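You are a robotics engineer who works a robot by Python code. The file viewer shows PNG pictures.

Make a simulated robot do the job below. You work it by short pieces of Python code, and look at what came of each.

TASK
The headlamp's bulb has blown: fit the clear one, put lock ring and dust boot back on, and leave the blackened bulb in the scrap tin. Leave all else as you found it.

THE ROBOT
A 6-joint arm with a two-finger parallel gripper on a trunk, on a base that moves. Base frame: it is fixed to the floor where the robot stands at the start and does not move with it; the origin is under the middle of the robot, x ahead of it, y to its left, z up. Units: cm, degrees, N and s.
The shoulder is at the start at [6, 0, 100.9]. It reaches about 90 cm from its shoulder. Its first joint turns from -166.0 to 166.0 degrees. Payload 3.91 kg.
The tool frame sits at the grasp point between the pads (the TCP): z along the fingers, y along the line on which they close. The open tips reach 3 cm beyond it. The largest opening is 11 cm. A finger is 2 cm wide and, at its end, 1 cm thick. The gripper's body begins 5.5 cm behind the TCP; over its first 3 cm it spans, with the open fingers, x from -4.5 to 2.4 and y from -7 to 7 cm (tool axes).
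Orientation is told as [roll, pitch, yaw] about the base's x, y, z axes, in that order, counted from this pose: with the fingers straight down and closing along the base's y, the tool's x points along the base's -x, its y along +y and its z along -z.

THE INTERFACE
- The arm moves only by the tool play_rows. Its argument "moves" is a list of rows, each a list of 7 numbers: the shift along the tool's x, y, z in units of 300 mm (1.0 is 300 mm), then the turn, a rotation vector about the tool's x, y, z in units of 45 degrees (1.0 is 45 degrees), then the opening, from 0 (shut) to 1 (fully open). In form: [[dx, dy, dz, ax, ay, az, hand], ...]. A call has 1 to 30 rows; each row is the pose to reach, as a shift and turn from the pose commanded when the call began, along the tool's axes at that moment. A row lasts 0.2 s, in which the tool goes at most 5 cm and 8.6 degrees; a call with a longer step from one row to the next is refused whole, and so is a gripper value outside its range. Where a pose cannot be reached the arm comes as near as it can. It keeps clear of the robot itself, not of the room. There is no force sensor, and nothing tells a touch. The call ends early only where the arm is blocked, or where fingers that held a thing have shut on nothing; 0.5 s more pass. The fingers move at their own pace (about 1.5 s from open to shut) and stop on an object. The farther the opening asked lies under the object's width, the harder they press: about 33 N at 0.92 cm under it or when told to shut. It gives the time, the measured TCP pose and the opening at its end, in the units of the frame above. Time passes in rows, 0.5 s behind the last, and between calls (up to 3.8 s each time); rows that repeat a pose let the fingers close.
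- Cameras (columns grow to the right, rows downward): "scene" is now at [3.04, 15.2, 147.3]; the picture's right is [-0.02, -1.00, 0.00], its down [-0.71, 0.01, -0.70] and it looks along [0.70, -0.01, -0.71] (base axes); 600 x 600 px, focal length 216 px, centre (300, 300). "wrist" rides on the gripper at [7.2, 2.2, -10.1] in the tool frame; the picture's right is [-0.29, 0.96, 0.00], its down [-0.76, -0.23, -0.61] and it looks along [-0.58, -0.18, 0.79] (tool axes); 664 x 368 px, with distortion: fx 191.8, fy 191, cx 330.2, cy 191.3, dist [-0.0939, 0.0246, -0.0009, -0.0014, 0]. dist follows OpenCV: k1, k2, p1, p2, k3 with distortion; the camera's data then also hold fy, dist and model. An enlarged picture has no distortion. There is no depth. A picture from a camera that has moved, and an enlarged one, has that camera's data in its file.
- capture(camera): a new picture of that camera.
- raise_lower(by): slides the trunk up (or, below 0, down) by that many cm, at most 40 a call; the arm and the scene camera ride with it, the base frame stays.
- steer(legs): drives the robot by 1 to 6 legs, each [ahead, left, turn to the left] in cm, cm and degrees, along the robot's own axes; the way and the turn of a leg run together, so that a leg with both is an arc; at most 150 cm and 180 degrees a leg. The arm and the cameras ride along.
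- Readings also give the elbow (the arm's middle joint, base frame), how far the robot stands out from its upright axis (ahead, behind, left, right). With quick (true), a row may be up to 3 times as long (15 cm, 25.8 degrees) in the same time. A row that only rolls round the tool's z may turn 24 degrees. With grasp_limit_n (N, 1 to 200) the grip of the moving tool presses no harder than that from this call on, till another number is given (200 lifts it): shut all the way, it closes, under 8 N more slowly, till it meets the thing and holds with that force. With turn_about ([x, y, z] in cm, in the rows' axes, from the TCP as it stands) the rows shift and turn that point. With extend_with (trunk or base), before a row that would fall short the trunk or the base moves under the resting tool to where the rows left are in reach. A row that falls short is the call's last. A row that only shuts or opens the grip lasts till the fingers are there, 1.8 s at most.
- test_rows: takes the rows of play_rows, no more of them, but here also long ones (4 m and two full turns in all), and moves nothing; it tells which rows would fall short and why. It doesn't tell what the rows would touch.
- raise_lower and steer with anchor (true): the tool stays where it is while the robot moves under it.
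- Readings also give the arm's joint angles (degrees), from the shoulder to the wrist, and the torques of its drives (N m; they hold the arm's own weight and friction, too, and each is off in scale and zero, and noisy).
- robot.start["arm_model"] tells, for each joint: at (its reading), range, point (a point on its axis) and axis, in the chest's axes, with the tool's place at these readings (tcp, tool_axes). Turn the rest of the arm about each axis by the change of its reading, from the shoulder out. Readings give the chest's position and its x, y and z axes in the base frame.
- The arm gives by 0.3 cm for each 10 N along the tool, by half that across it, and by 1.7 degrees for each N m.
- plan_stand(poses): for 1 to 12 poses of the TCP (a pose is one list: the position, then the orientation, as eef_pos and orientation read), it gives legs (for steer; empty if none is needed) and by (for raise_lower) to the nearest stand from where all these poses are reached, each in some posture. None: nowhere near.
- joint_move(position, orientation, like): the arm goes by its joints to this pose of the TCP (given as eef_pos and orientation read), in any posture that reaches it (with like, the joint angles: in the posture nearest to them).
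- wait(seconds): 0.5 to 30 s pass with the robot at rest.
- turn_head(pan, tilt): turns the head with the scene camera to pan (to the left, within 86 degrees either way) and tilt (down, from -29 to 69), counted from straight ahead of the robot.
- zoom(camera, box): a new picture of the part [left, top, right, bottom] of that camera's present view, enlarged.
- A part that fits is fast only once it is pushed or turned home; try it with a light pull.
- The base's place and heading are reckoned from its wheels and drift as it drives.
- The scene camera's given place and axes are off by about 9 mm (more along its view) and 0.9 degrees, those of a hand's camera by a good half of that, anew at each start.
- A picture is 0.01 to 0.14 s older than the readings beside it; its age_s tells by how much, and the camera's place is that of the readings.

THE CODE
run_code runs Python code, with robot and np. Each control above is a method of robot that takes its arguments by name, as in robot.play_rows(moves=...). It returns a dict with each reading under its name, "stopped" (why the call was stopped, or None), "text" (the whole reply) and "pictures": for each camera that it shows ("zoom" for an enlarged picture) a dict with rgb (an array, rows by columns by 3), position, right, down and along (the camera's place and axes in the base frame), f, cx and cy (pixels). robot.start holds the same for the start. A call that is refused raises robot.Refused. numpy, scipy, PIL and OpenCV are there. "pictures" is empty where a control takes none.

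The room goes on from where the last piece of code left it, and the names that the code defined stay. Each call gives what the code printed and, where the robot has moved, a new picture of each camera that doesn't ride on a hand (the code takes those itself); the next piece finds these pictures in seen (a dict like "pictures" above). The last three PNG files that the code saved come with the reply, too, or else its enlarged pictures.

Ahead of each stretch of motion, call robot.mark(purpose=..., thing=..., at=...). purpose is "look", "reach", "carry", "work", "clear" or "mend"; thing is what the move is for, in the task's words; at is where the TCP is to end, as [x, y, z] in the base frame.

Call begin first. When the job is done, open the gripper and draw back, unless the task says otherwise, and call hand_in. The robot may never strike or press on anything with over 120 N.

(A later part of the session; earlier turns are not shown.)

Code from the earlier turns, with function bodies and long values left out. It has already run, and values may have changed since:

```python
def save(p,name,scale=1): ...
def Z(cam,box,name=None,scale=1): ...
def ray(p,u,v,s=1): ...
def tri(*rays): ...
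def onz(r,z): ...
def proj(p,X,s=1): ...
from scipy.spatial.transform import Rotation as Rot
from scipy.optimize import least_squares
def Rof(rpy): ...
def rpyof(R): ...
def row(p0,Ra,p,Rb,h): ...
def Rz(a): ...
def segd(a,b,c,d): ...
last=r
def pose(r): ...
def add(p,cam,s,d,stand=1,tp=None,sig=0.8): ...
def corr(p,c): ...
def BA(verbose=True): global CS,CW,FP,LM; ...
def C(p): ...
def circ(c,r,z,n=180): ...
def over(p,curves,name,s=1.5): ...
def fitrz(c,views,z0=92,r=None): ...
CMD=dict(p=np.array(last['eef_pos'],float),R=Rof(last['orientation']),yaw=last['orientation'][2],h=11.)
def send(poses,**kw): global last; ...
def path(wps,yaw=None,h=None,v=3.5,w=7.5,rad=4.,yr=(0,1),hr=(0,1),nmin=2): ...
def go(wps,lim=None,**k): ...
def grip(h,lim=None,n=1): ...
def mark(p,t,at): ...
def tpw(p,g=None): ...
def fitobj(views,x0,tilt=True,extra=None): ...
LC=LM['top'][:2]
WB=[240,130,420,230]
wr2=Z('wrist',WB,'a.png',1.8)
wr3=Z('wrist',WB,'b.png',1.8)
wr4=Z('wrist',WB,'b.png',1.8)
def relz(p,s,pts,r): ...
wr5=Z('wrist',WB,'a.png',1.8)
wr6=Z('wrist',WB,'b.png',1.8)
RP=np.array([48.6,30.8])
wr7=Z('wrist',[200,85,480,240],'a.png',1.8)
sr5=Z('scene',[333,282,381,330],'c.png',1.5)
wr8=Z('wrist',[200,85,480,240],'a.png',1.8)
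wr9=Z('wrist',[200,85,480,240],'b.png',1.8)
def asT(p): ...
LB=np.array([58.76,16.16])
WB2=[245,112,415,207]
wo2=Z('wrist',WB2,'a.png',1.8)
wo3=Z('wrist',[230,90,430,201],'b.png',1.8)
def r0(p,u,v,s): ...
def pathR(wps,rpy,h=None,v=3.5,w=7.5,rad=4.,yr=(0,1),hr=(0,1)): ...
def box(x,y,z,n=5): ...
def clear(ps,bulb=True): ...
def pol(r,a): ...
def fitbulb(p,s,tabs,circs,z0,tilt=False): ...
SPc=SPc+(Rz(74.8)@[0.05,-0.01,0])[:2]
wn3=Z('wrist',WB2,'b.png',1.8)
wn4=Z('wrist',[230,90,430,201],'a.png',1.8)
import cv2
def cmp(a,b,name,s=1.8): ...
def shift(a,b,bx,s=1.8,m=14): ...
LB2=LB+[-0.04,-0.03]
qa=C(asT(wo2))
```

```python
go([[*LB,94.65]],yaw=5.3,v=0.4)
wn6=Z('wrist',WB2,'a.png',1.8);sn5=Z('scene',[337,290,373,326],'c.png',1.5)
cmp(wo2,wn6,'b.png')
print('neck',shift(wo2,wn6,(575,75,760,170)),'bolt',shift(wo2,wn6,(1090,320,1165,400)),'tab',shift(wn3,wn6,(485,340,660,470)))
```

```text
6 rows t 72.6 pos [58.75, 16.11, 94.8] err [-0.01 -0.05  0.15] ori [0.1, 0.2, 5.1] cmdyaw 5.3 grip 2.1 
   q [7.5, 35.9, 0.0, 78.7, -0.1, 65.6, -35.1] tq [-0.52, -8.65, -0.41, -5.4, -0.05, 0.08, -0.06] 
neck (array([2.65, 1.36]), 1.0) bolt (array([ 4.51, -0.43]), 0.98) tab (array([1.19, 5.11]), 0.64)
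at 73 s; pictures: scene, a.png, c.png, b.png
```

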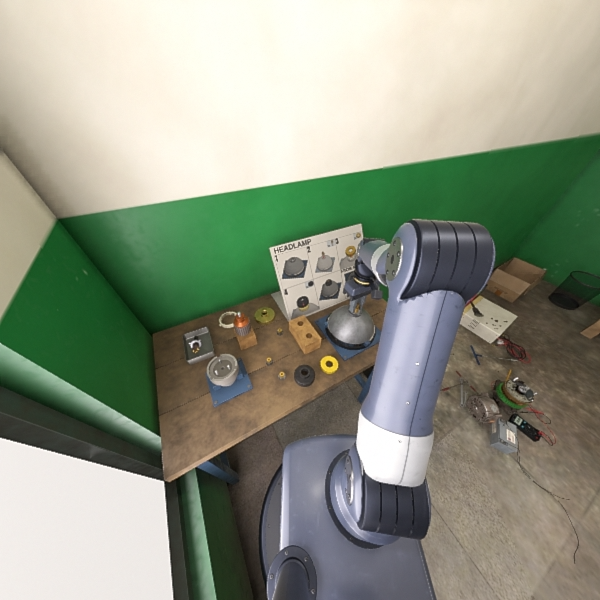

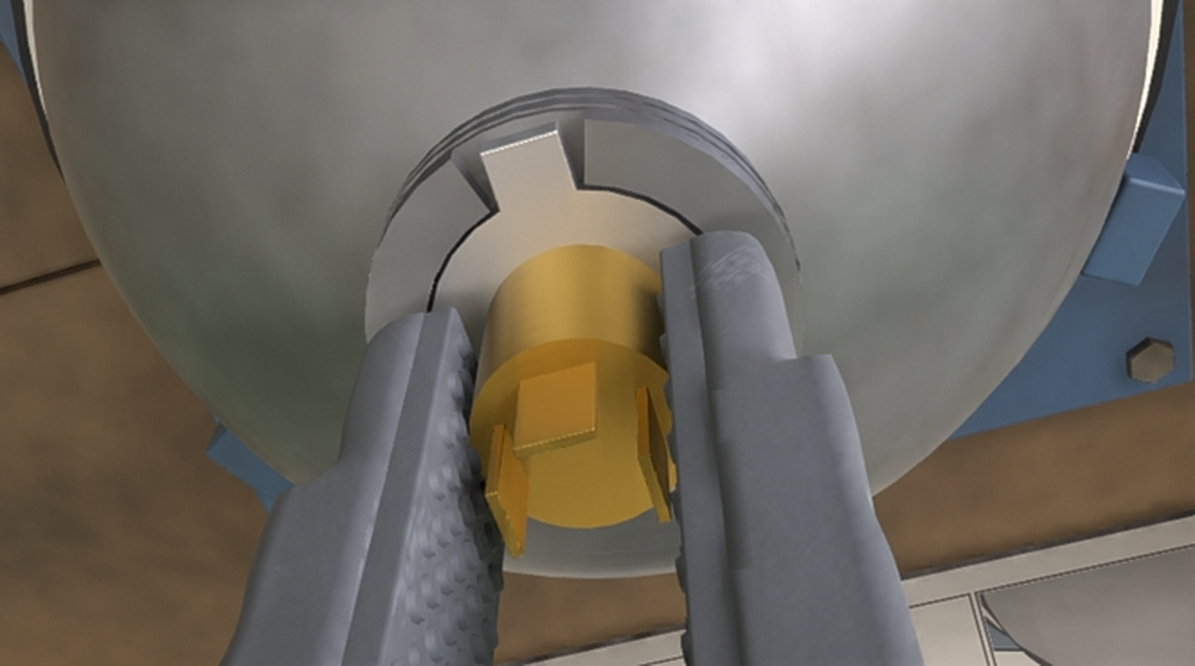

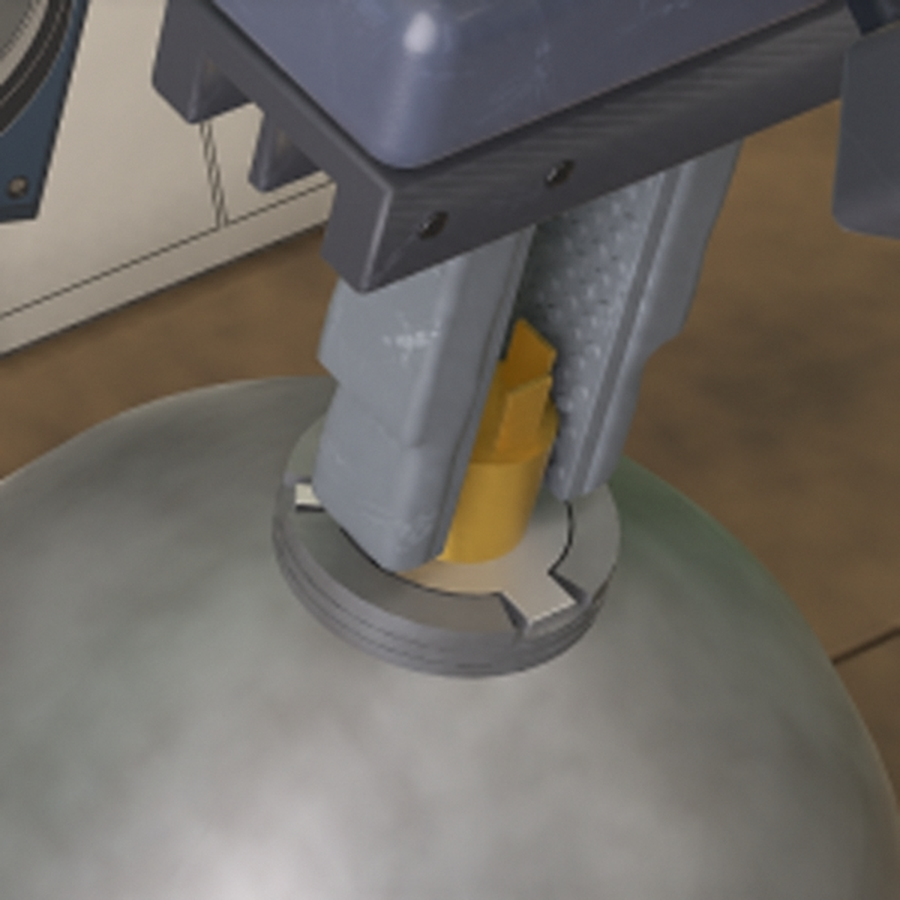

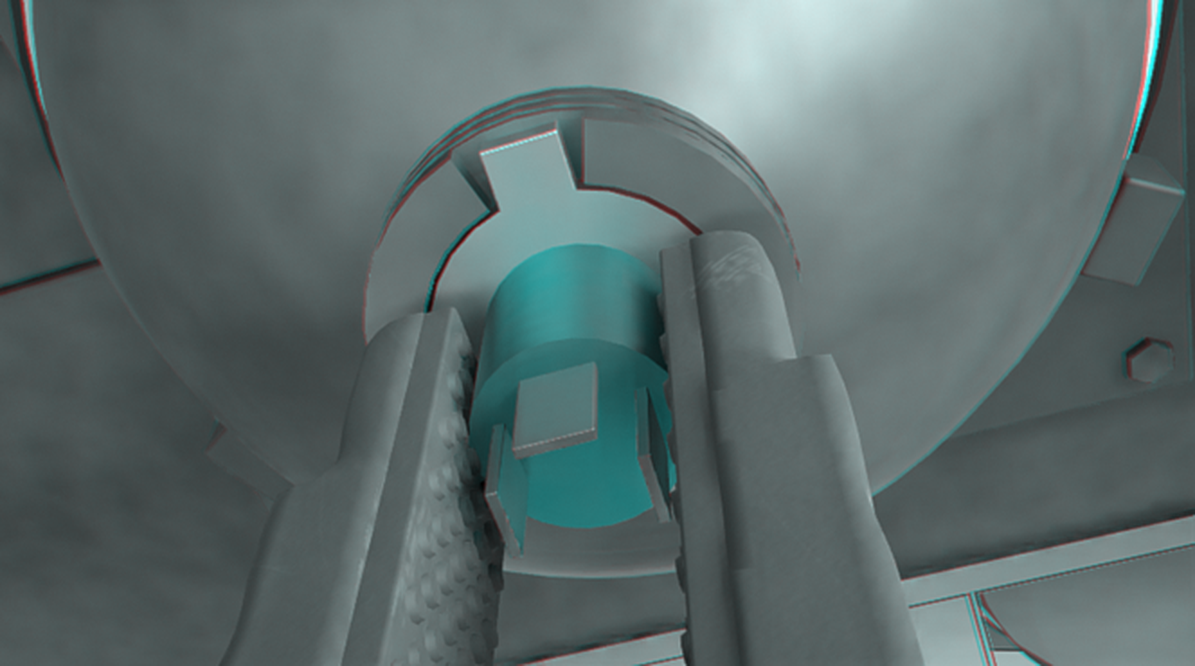

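```python
mark('clear','clear bulb',[*LB,100])
grip(4.0)
mark('reach','lock ring',[*RP,82.95])
go([[*LB,101.5],[*RP,99],[*RP,85.0]],yaw=88,h=7.4,yr=(0.12,0.8),hr=(0.05,0.5),rad=[2.5,7],v=3.5,lim=200)
wq1=Z('wrist',[200,85,480,240],'a.png',1.8)
vr=lambda p,h,o:(asT(p),1.8,[(1.33,0,h),(2.87,0,o)])
print(fitobj([vr(wr9,[(467,368),(621,368),(544,306),(545,438)],[(545,210),(373,350),(713,350),(545,504)])],[0,0,-1.5],tilt=False))
print(fitobj([vr(wr8,[(464,372),(619,372),(542,308),(543,441)],[(543,211),(370,355),(712,355),(545,507)])],[0,0,-1.5],tilt=False))
```

```text
1 rows t 73.4 pos [58.66, 16.17, 94.69] err [-0.1   0.01  0.04] ori [0.1, 0.3, 5.1] cmdyaw 5.3 grip 3.97 
   q [7.5, 36.0, 0.0, 79.0, -0.2, 65.3, -35.1] tq [-0.2, -11.72, -0.37, -7.65, -0.11, 0.04, -0.07] 
19 rows t 77.5 pos [48.38, 30.77, 85.05] err [-0.22 -0.03  0.05] ori [0.2, 0.1, 88.1] cmdyaw 88.0 grip 7.46 
   q [-5.8, 28.9, 0.0, 114.0, -0.3, 37.1, -104.6] tq [0.05, -8.68, -0.44, -4.66, -0.11, 0.04, -0.13] 
(array([-0.07,  0.07, -1.52, -0.  , -0.  ]), np.float64(0.015))
(array([-0.09,  0.04, -1.42, -0.  , -0.  ]), np.float64(0.014))
at 78 s; pictures: scene, a.png
```

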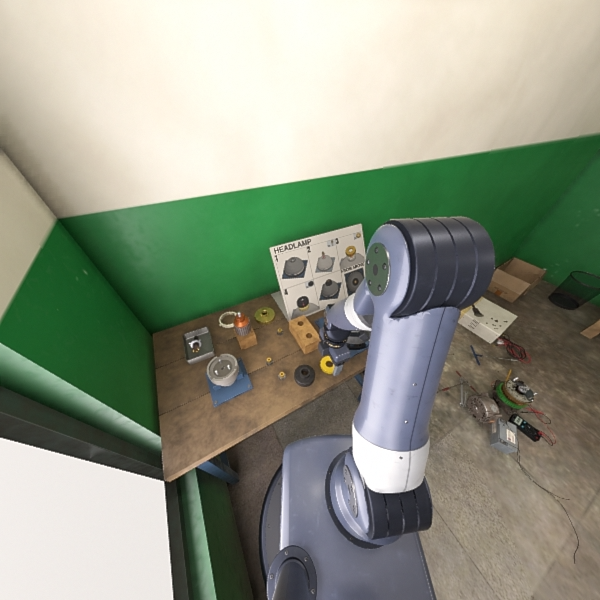

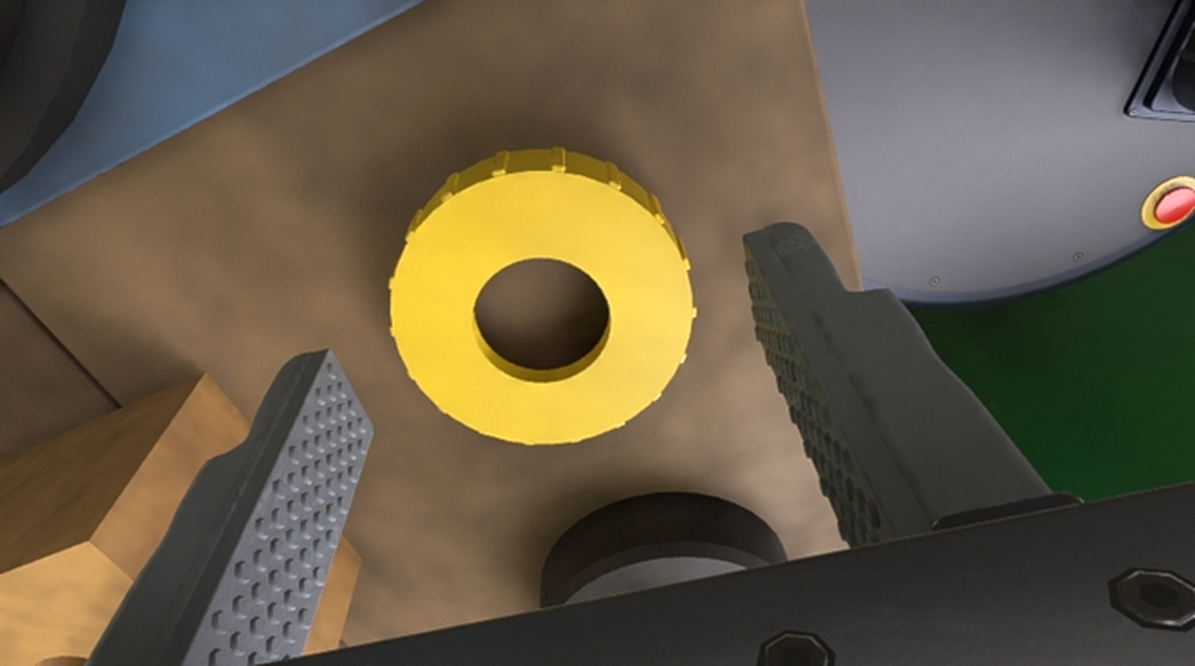

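```python
x,e=fitobj([vr(wq1,[(473,318),(610,318),(542,257),(543,383)],[(542,170),(390,305),(693,305),(540,445)])],[0,0,-3.5],tilt=False);print(x,e)
d=Rz(88)@[x[0]+0.07,x[1]-0.04,0];print(d)
assert np.linalg.norm(d)<0.4
RP2=RP+d[:2]
ps=path([[*RP2,82.97]],v=1.5)
send(ps+[(ps[-1][0],88,4.6)])
wq2=Z('wrist',[200,85,480,240],'a.png',1.8)
print('ring in hand vs before',shift(wr8,wq2,(440,280,650,470)))
assert 5.4<last['grip_width']<5.9
LR=np.array([58.82,16.15])
mark('carry','lock ring',[*LR,94.2])
go([[*RP2,100.2],[*LR,100.4],[*LR,99.04]],yaw=138,yr=(0.15,0.9),rad=[7,1.3],v=3.2)
wq3=Z('wrist',[200,85,480,240],'b.png',1.8);sq3=Z('scene',[333,282,381,330],'c.png',1.5)
print('neck',shift(wr7,wq3,(470,105,620,175)),'bolt',shift(wr7,wq3,(190,210,260,275)))
```

```text
[-0.06  0.01 -3.45 -0.   -0.  ] 0.013
[0.03 0.01 0.  ]
3 rows t 79.0 pos [48.31, 30.8, 83.06] err [-0.32 -0.01  0.09] ori [0.2, 0.1, 88.1] cmdyaw 88 grip 5.65 
   q [-5.8, 32.2, 0.0, 114.4, -0.3, 33.5, -104.6] tq [-0.56, -8.68, -0.46, -3.77, -0.05, 0.08, -0.11] 
ring in hand vs before (array([2.03, 2.01]), 1.0)
13 rows t 82.0 pos [58.82, 16.18, 99.12] err [0.   0.03 0.08] ori [0.1, 0.0, 138.2] cmdyaw 138.0 grip 5.63 
   q [7.4, 32.9, 0.0, 75.4, -0.1, 71.5, -168.2] tq [-0.14, -11.09, -0.41, -8.77, -0.17, 0.0, -0.01] 
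neck (array([6.36, 1.9 ]), 0.94) bolt (array([ 3.5 , -0.88]), 0.98)
at 82 s; pictures: scene, a.png, b.png, c.png
```

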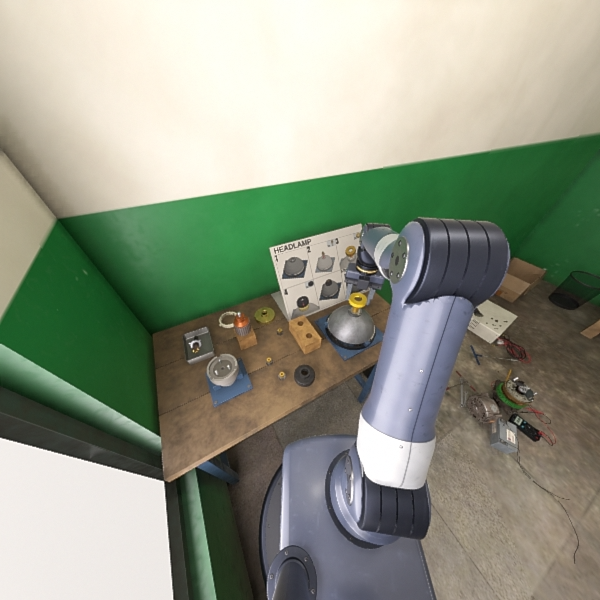

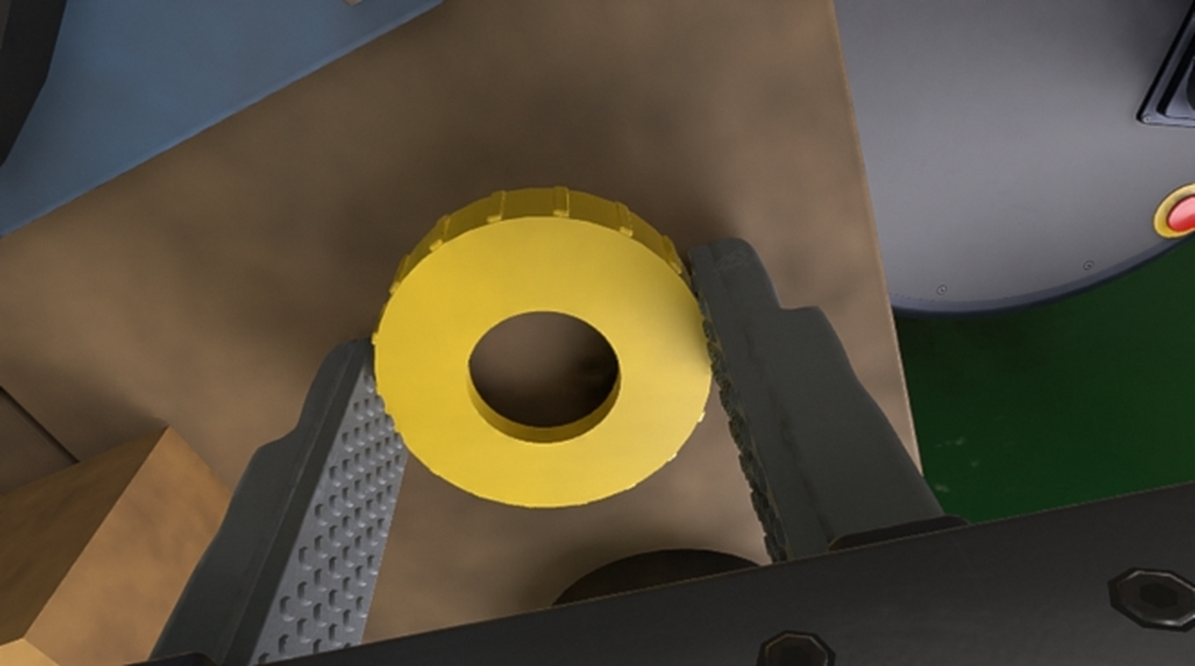

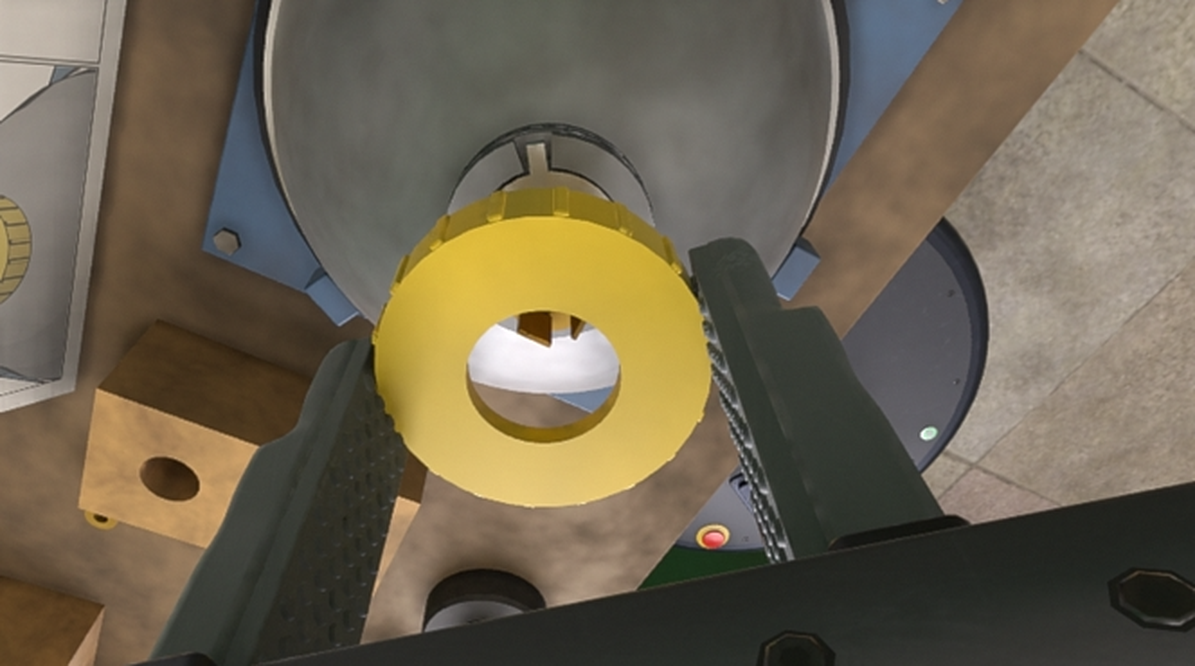

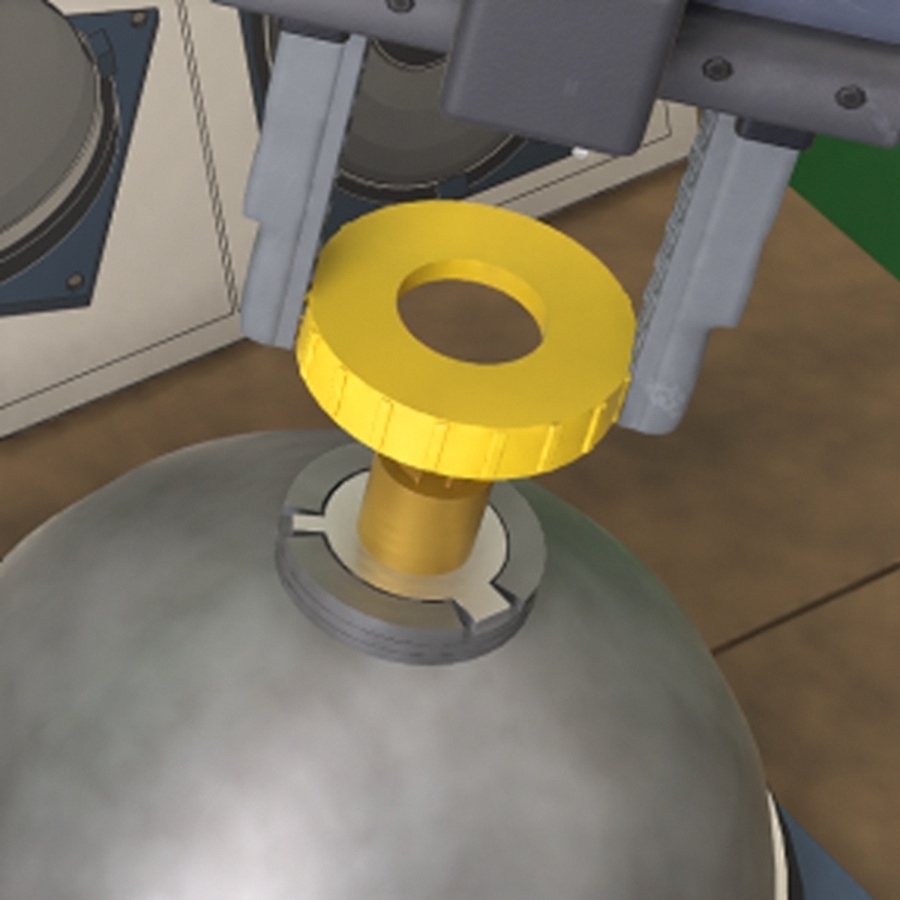

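```python
def refine(p,x0,circles,tilt=False,win=5,it=3,show=None,zfix=None):
    """edge-based fit; circles: (r,z,a0,a1) in the picture's frame"""
    q=C(p);img=cv2.GaussianBlur(p['rgb'].astype(np.float32),(0,0),0.8)
    from scipy.ndimage import map_coordinates as mc
    x=np.array([*x0[:3],0,0.])
    for k in range(it):
        E=[]
        R=Rot.from_rotvec([x[3],x[4],0],degrees=True).as_matrix()
        for r,z,a0,a1 in circles:
            for a in np.arange(a0,a1,4):
                P=pol(r,a)+[0,0,z];uv=proj(q,x[:3]+R@P);t=proj(q,x[:3]+R@(pol(r,a+1)+[0,0,z]))-uv;n=np.array([-t[1],t[0]])/np.linalg.norm(t)
                ss=np.arange(-win,win+.01,.25)*(1 if k==0 else .6);pts=uv+ss[:,None]*n-.5
                if pts.min()<1 or pts[:,0].max()>img.shape[1]-2 or pts[:,1].max()>img.shape[0]-2: continue
                pr=np.stack([mc(img[...,c],[pts[:,1],pts[:,0]],order=3,prefilter=False) for c in range(3)],1)
                g=np.linalg.norm(np.gradient(pr,axis=0),axis=1);i=g.argmax()
                if 0<i<len(ss)-1: E.append((P,uv+ss[i]*n,n))
        PP,UU,NN=[np.array(v) for v in zip(*E)]
        def f(x):
            R=Rot.from_rotvec([x[3],x[4],0],degrees=True).as_matrix()
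            return np.r_[((proj(q,x[:3]+PP@R.T)-UU)*NN).sum(1),x[3:5]*(1e-3 if tilt else 1e3),0 if zfix is None else (x[2]-zfix)*1e3]
        s=least_squares(f,x,loss='soft_l1',f_scale=.4);x=s.x
    if show:
        R=Rot.from_rotvec([x[3],x[4],0],degrees=True).as_matrix()
        over(p,[x[:3]+circ((0,0),r,z)@R.T for r,z,_,_ in circles],show,1.8)
    return x,np.median(np.abs(s.fun)).round(2)
RC=[(1.31,0,0,360),(2.87,0,120,220),(2.87,0,-50,30)]
for n,p in (('wr7',wr7),('wq3',wq3),('wr2',wr2),('wr5',wr5),('wr6',wr6)):
    print(n,refine(asT(p),[0,0,-1.55],RC))
for n,p in (('sr5',sr5),('sq3',sq3)):
    print(n,refine(p,[*LC,97.55],[(1.31,0,0,360),(2.87,0,110,190),(2.87,0,-80,0)],win=8,zfix=97.55 if n=='sr5' else 97.47))
for n,p in (('wr7',wr7),('wq3',wq3)):
    print('neck',n,refine(asT(p),[0,0,-8.6],[(2.46,0,100,228)],zfix=-8.6))
```

```text
wr7 (array([-0.12,  0.05, -1.34,  0.  ,  0.  ]), np.float64(0.31))
wq3 (array([ 0.  ,  0.05, -1.48, -0.  ,  0.  ]), np.float64(0.31))
wr2 (array([-0.15,  0.06, -1.47,  0.  ,  0.  ]), np.float64(0.57))
wr5 (array([-0.11,  0.05, -1.36, -0.  ,  0.  ]), np.float64(0.72))
wr6 (array([-0.12,  0.05, -1.35,  0.  ,  0.  ]), np.float64(0.59))
sr5 (array([58.79, 16.13, 97.55, -0.  , -0.  ]), np.float64(0.73))
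sq3 (array([58.67, 16.34, 97.47, -0.  , -0.  ]), np.float64(0.91))
neck wr7 (array([ 0.04, -0.02, -8.6 , -0.  , -0.  ]), np.float64(0.14))
neck wq3 (array([ 0.11,  0.08, -8.6 , -0.  , -0.  ]), np.float64(0.17))
at 82 s; pictures: none, as the robot has not moved
```

```python
LR2=LR+[-0.01,-0.12]
go([[*LR2,97.8],[*LR2,94.75]],v=1.0,rad=.5)
wq4=Z('wrist',WB,'a.png',1.8);sq4=Z('scene',[333,282,381,330],'c.png',1.5)
print('ring',refine(asT(wq4),[0,0,-1.5],RC),refine(asT(wr6),[0,0,-1.5],RC))
for n,p,z in (('wr2',wr2,-.14),('wr5',wr5,-.22),('wr6',wr6,-.6),('wq4',wq4,-1.08)):
    print('cap',n,refine(asT(p),[0,0,z],[(1.1,0,70,250)],zfix=z,win=9,show='b.png'))
```

```text
7 rows t 83.6 pos [58.61, 15.94, 94.83] err [-0.2  -0.09  0.08] ori [0.1, -0.1, 138.2] cmdyaw 138.0 grip 5.63 
   q [7.7, 36.0, 0.0, 78.8, -0.1, 65.1, -168.4] tq [0.01, -11.63, -0.44, -8.28, -0.08, 0.05, -0.12] 
ring (array([ 0.01,  0.06, -1.49, -0.  ,  0.  ]), np.float64(0.6)) (array([-0.12,  0.05, -1.36,  0.  ,  0.  ]), np.float64(0.6))
cap wr2 (array([-0.01,  0.01, -0.14,  0.  ,  0.  ]), np.float64(0.15))
cap wr5 (array([-0.  ,  0.02, -0.22,  0.  ,  0.  ]), np.float64(0.15))
cap wr6 (array([ 0.01,  0.04, -0.6 , -0.  ,  0.  ]), np.float64(0.16))
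cap wq4 (array([ 0.1 , -0.11, -1.08,  0.  ,  0.  ]), np.float64(0.16))
at 84 s; pictures: scene, a.png, c.png, b.png
```

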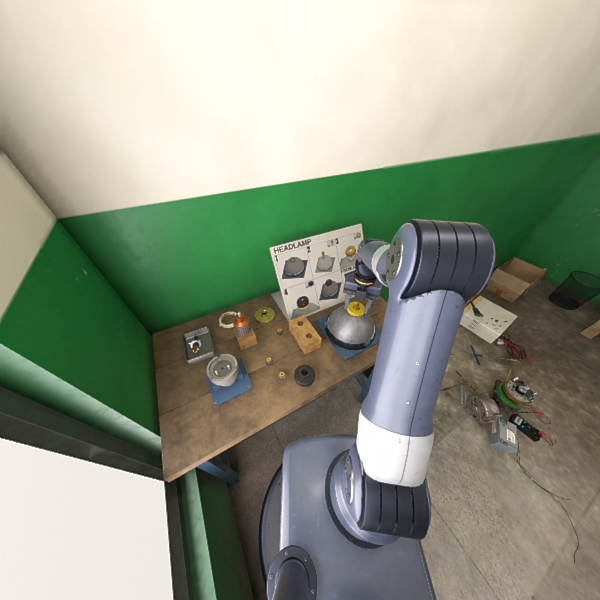

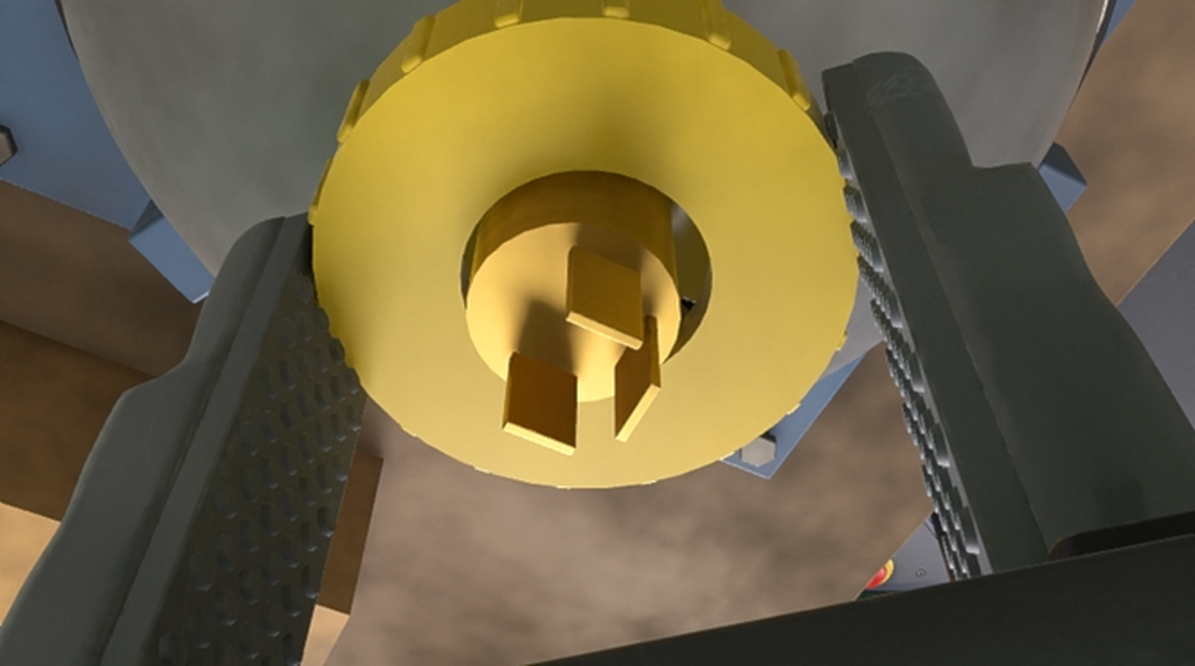

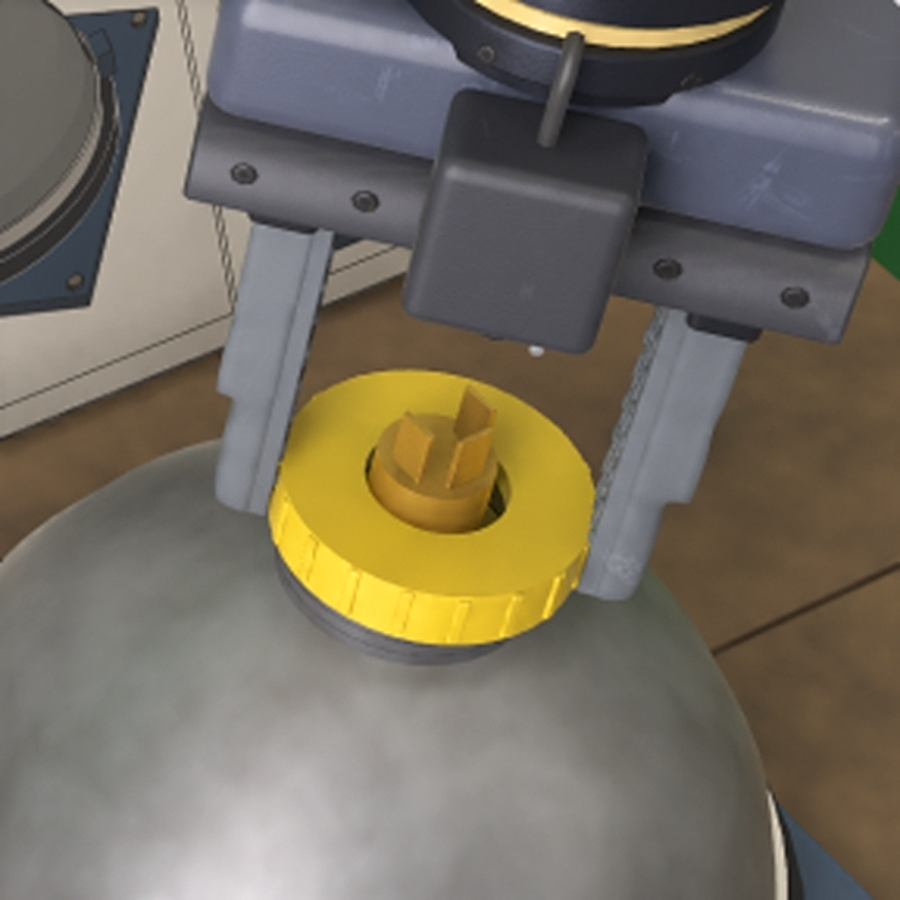

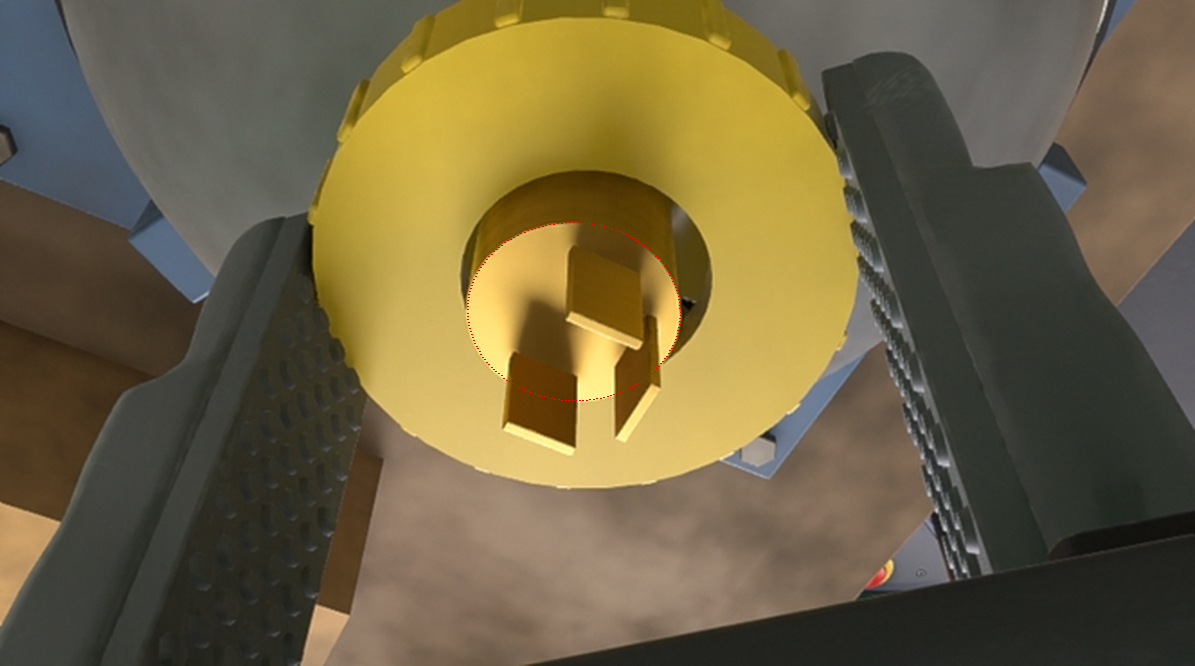

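```python
LR3=LR2+[0.085,0.07]
send([([*LR3,z],138,4.6) for z in (94.7,94.55,94.35,94.2,94.1)])
wq5=Z('wrist',WB,'a.png',1.8);sq5=Z('scene',[333,282,381,330],'c.png',1.5)
print('ring',refine(asT(wq5),[0,0,-1.5],RC))
def cap(p,z,xfix=None):
    a=refine(asT(p),[0.1 if xfix is None else xfix,0,z],[(1.1,0,70,250)],zfix=z,win=9,show='b.png')[0]
    if xfix is None: return a[:3]
    o=C(asT(p))['position'];t=(xfix-o[0])/(a[0]-o[0]);return o+(a[:3]-o)*t
print('cap',cap(wq5,-0.5),cap(wq5,-0.5,0.12))
```

```text
5 rows t 84.7 pos [58.74, 16.04, 94.31] err [-0.16 -0.06  0.21] ori [0.2, 0.0, 138.2] cmdyaw 138 grip 5.62 
   q [7.5, 36.4, 0.0, 79.1, -0.2, 64.3, -168.2] tq [-1.02, -10.94, -0.42, -7.26, 0.02, -0.06, 0.01] 
ring (array([-0.  ,  0.05, -1.5 , -0.  ,  0.  ]), np.float64(0.68))
cap [ 0.1   0.05 -0.5 ] [ 0.12  0.05 -0.53]
at 85 s; pictures: scene, a.png, c.png, b.png
```

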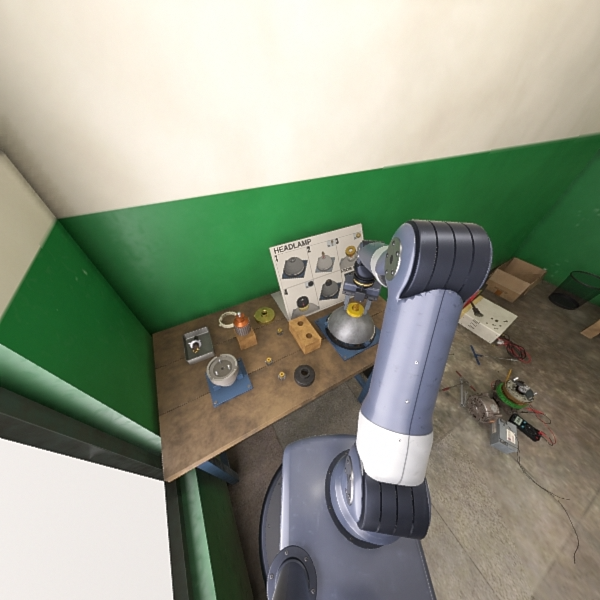

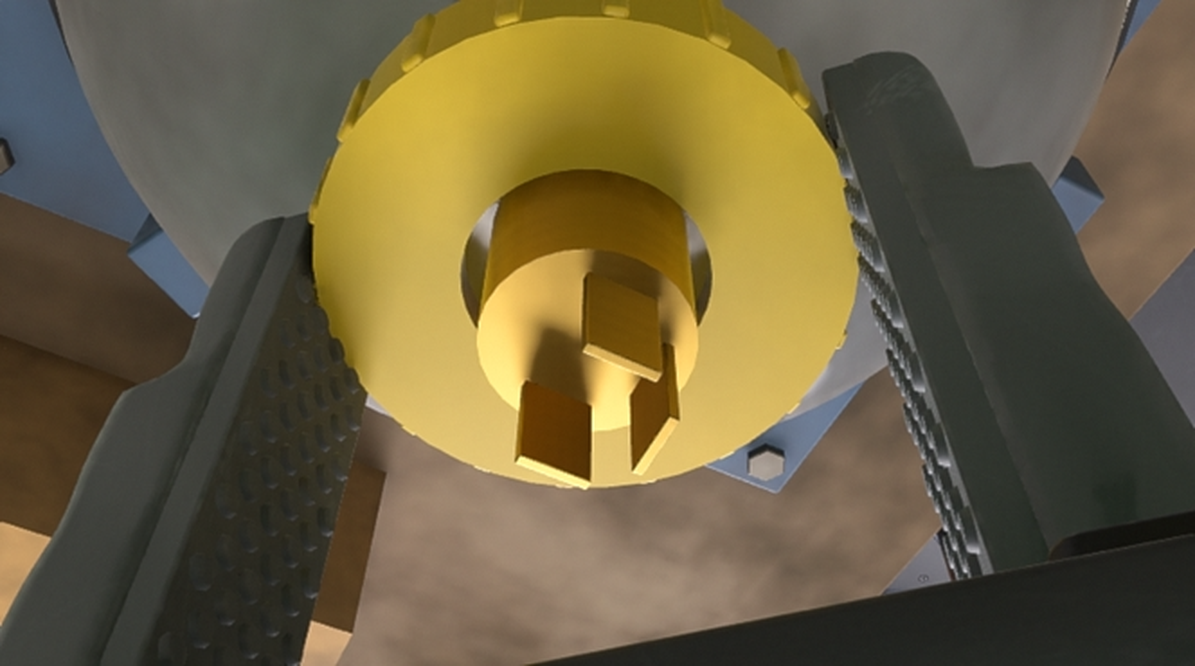

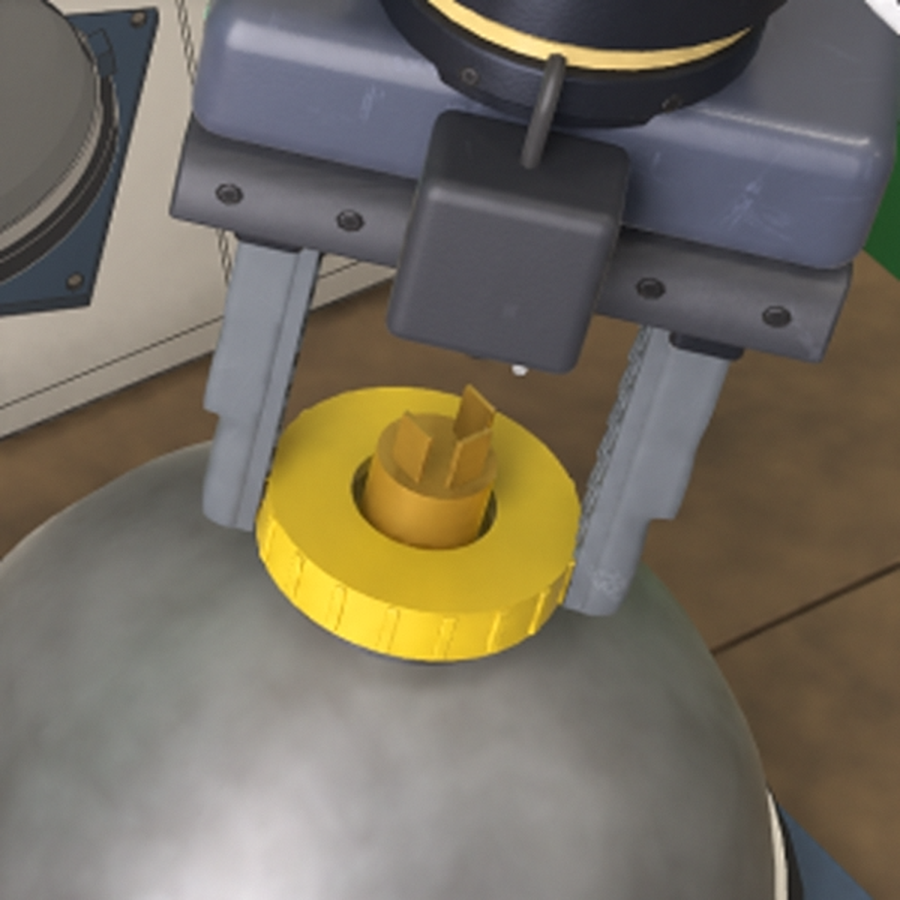

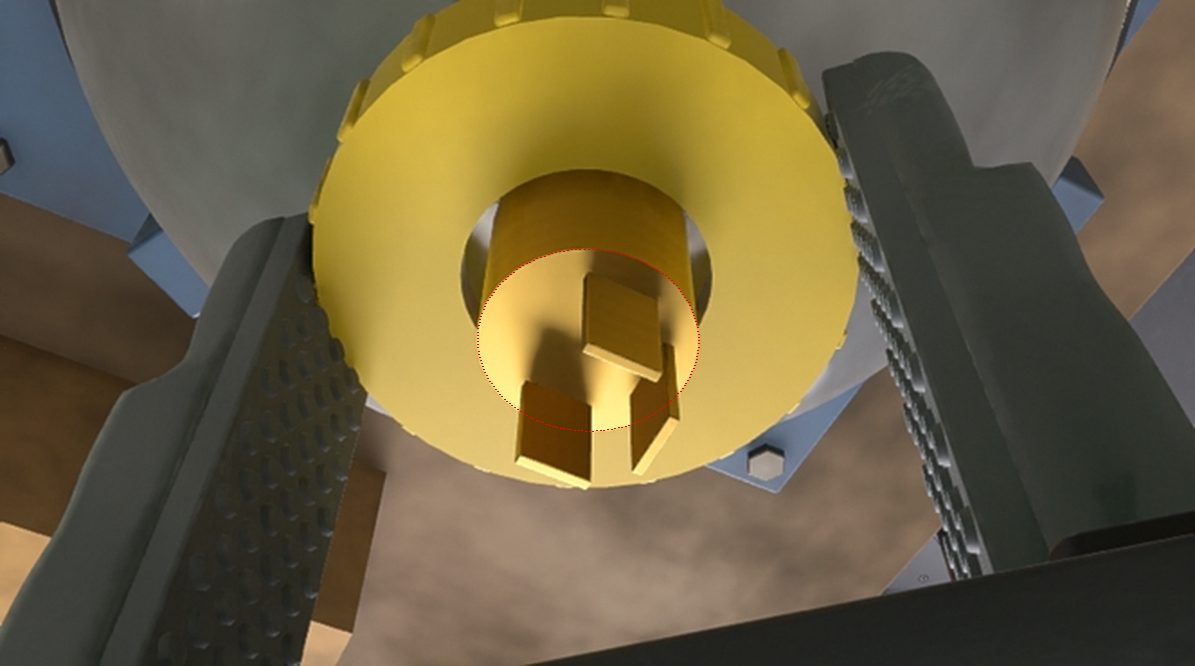

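```python
AX=np.array([58.79,16.15])
def screw(y1,e,bias=0,w=18):
    y0,z0=CMD['yaw'],CMD['p'][2]
    ps=path([CMD['p']],yaw=y1,w=w)
    out=[]
    for i,(p,y,h) in enumerate(ps):
        xy=AX-(Rz(y)@[*e,0])[:2]
        out.append((np.array([*xy,z0+(y-y0)*0.3/360+bias*min(1,(i+1)/3)]),y,h))
    return out
mark('work','lock ring',[*AX,93.7])
try:
    send(screw(-192,(0.11,0.02),-0.08,w=16))
except robot.Refused as e: print(e)
wq6=Z('wrist',WB,'a.png',1.8);sq6=Z('scene',[333,282,381,330],'c.png',1.5)
print('ring',refine(asT(wq6),[0,0,-1.5],RC))
print('cap',cap(wq6,-0.25),cap(wq6,-0.25,0.12))
```

```text
23 rows t 89.7 pos [58.94, 16.05, 93.95] err [ 0.04 -0.1   0.21] ori [-0.3, 0.0, 168.0] cmdyaw -192.0 grip 5.63 
   q [7.6, 36.7, 0.0, 79.2, 0.3, 64.0, 161.7] tq [0.36, -10.22, -0.47, -6.61, -0.39, 0.13, -0.1] 
ring (array([ 0.01,  0.05, -1.51,  0.  ,  0.  ]), np.float64(0.75))
cap [ 0.12  0.02 -0.25] [ 0.12  0.02 -0.26]
at 90 s; pictures: scene, a.png, c.png, b.png
```

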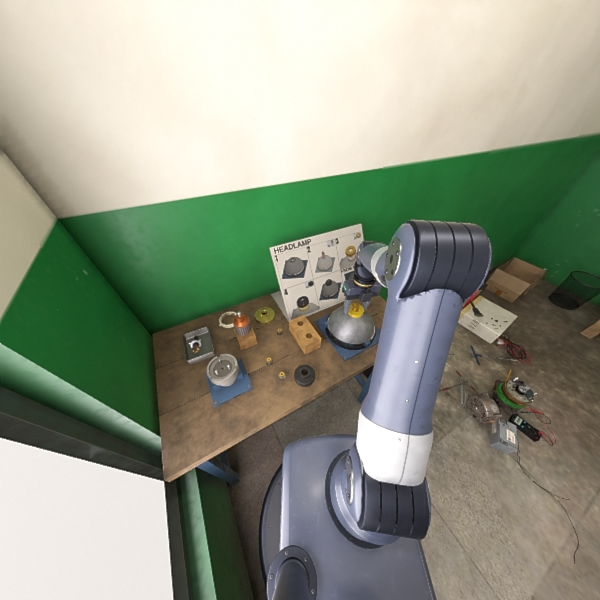

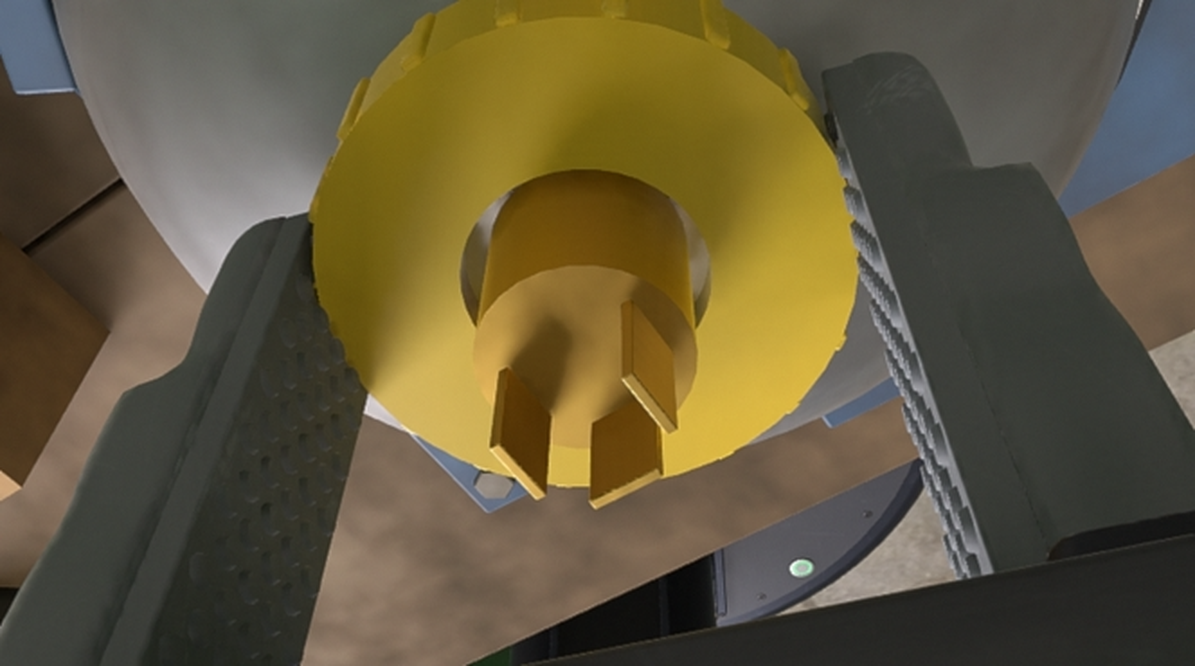

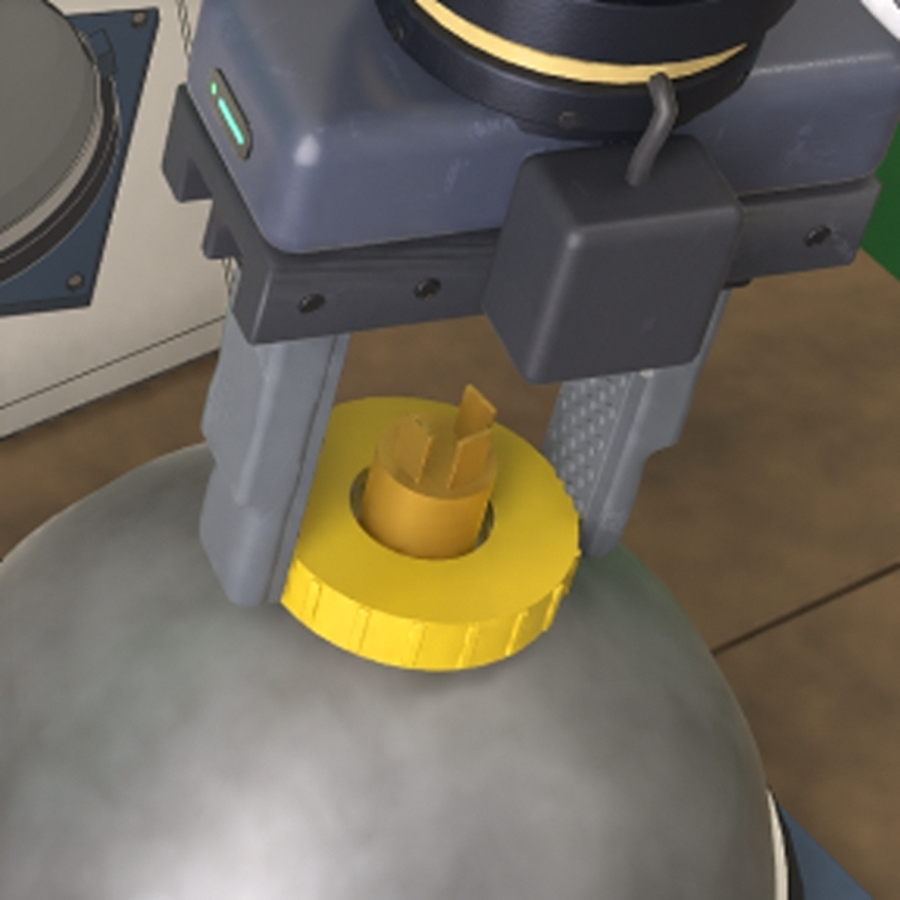

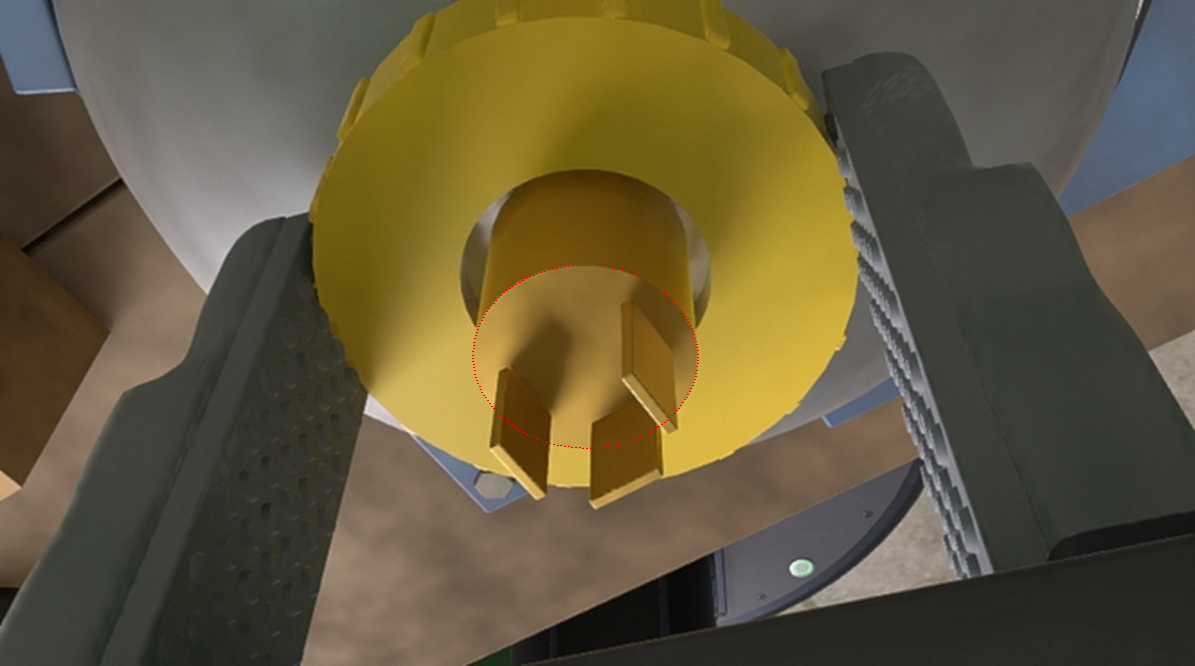

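```python
grip(7.2)
go([[*AX,93.72]],yaw=48,w=23)
grip(4.6)
wq7=Z('wrist',WB)
def state(p):
    r=refine(asT(p),[0,0,-1.45],RC)[0][:3]
    c=cap(p,-0.15,r[0]+0.13)
    print('ring',r,'cap',c,'ring-cap',round(r[2]-c[2],3))
for p in (wr2,wr3,wr4,wq6,wq7): state(p)
send(screw(-92,(0,0),0,w=14))
wq8=Z('wrist',WB,'a.png',1.8);state(wq8);print('slip',shift(wq7,wq8,(400,30,800,100)))
```

```text
1 rows t 90.3 pos [58.69, 16.1, 93.93] err [-0.21 -0.05  0.19] ori [-0.3, -0.1, 167.9] cmdyaw -192.0 grip 7.24 
   q [7.6, 36.8, 0.0, 79.5, 0.2, 63.7, 161.7] tq [0.04, -11.43, -0.47, -8.16, -0.14, 0.0, -0.13] 
13 rows t 93.3 pos [58.68, 16.15, 93.97] err [-0.11  0.    0.25] ori [0.2, 0.0, 48.2] cmdyaw 48.0 grip 7.24 
   q [7.5, 36.8, 0.0, 79.4, 0.1, 63.9, -78.3] tq [-0.49, -11.28, -0.47, -8.03, -0.18, 0.12, -0.04] 
1 rows t 94.6 pos [58.67, 16.12, 93.71] err [-0.12 -0.03 -0.01] ori [0.3, 0.0, 48.0] cmdyaw 48.0 grip 5.68 
   q [7.6, 36.8, 0.0, 79.5, 0.0, 63.9, -78.3] tq [-0.8, -13.22, -0.49, -8.57, -0.04, 0.16, -0.02] 
ring [-0.05  0.02 -1.46] cap [ 0.08 -0.02 -0.27] ring-cap -1.189
ring [-0.15  0.03 -1.23] cap [-0.02  0.02 -0.14] ring-cap -1.086
ring [ 0.06 -0.01 -1.58] cap [ 0.19 -0.07 -0.2 ] ring-cap -1.376
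ring [ 0.    0.05 -1.51] cap [ 0.13  0.02 -0.26] ring-cap -1.252
ring [-0.13  0.06 -1.24] cap [ 0.    0.03 -0.09] ring-cap -1.147
13 rows t 97.5 pos [58.8, 16.04, 93.61] err [ 0.01 -0.11  0.01] ori [0.2, 0.0, -91.9] cmdyaw -92.0 grip 5.68 
   q [7.6, 36.6, 0.0, 80.0, 0.2, 63.1, 61.7] tq [0.86, -12.94, -0.49, -9.45, -0.29, 0.15, -0.05] 
ring [-0.13  0.06 -1.24] cap [0.   0.01 0.06] ring-cap -1.3
Traceback (most recent call last):
  File "code48", line 11, in <module>
    wq8=Z('wrist',WB,'a.png',1.8);state(wq8);print('slip',shift(wq7,wq8,(400,30,800,100)))
                                                          ~~~~~^^^^^^^^^^^^^^^^^^^^^^^^^^
  File "code39", line 12, in shift
    return np.array([i-m+pk(*r[j,i-1:i+2]),j-m+pk(*r[j-1:j+2,i])])*s,round(float(r.max()),2)
                         ~~^^^^^^^^^^^^^^^
TypeError: shift.<locals>.<lambda>() missing 1 required positional argument: 'c'
at 97 s; pictures: scene, a.png, b.png
```

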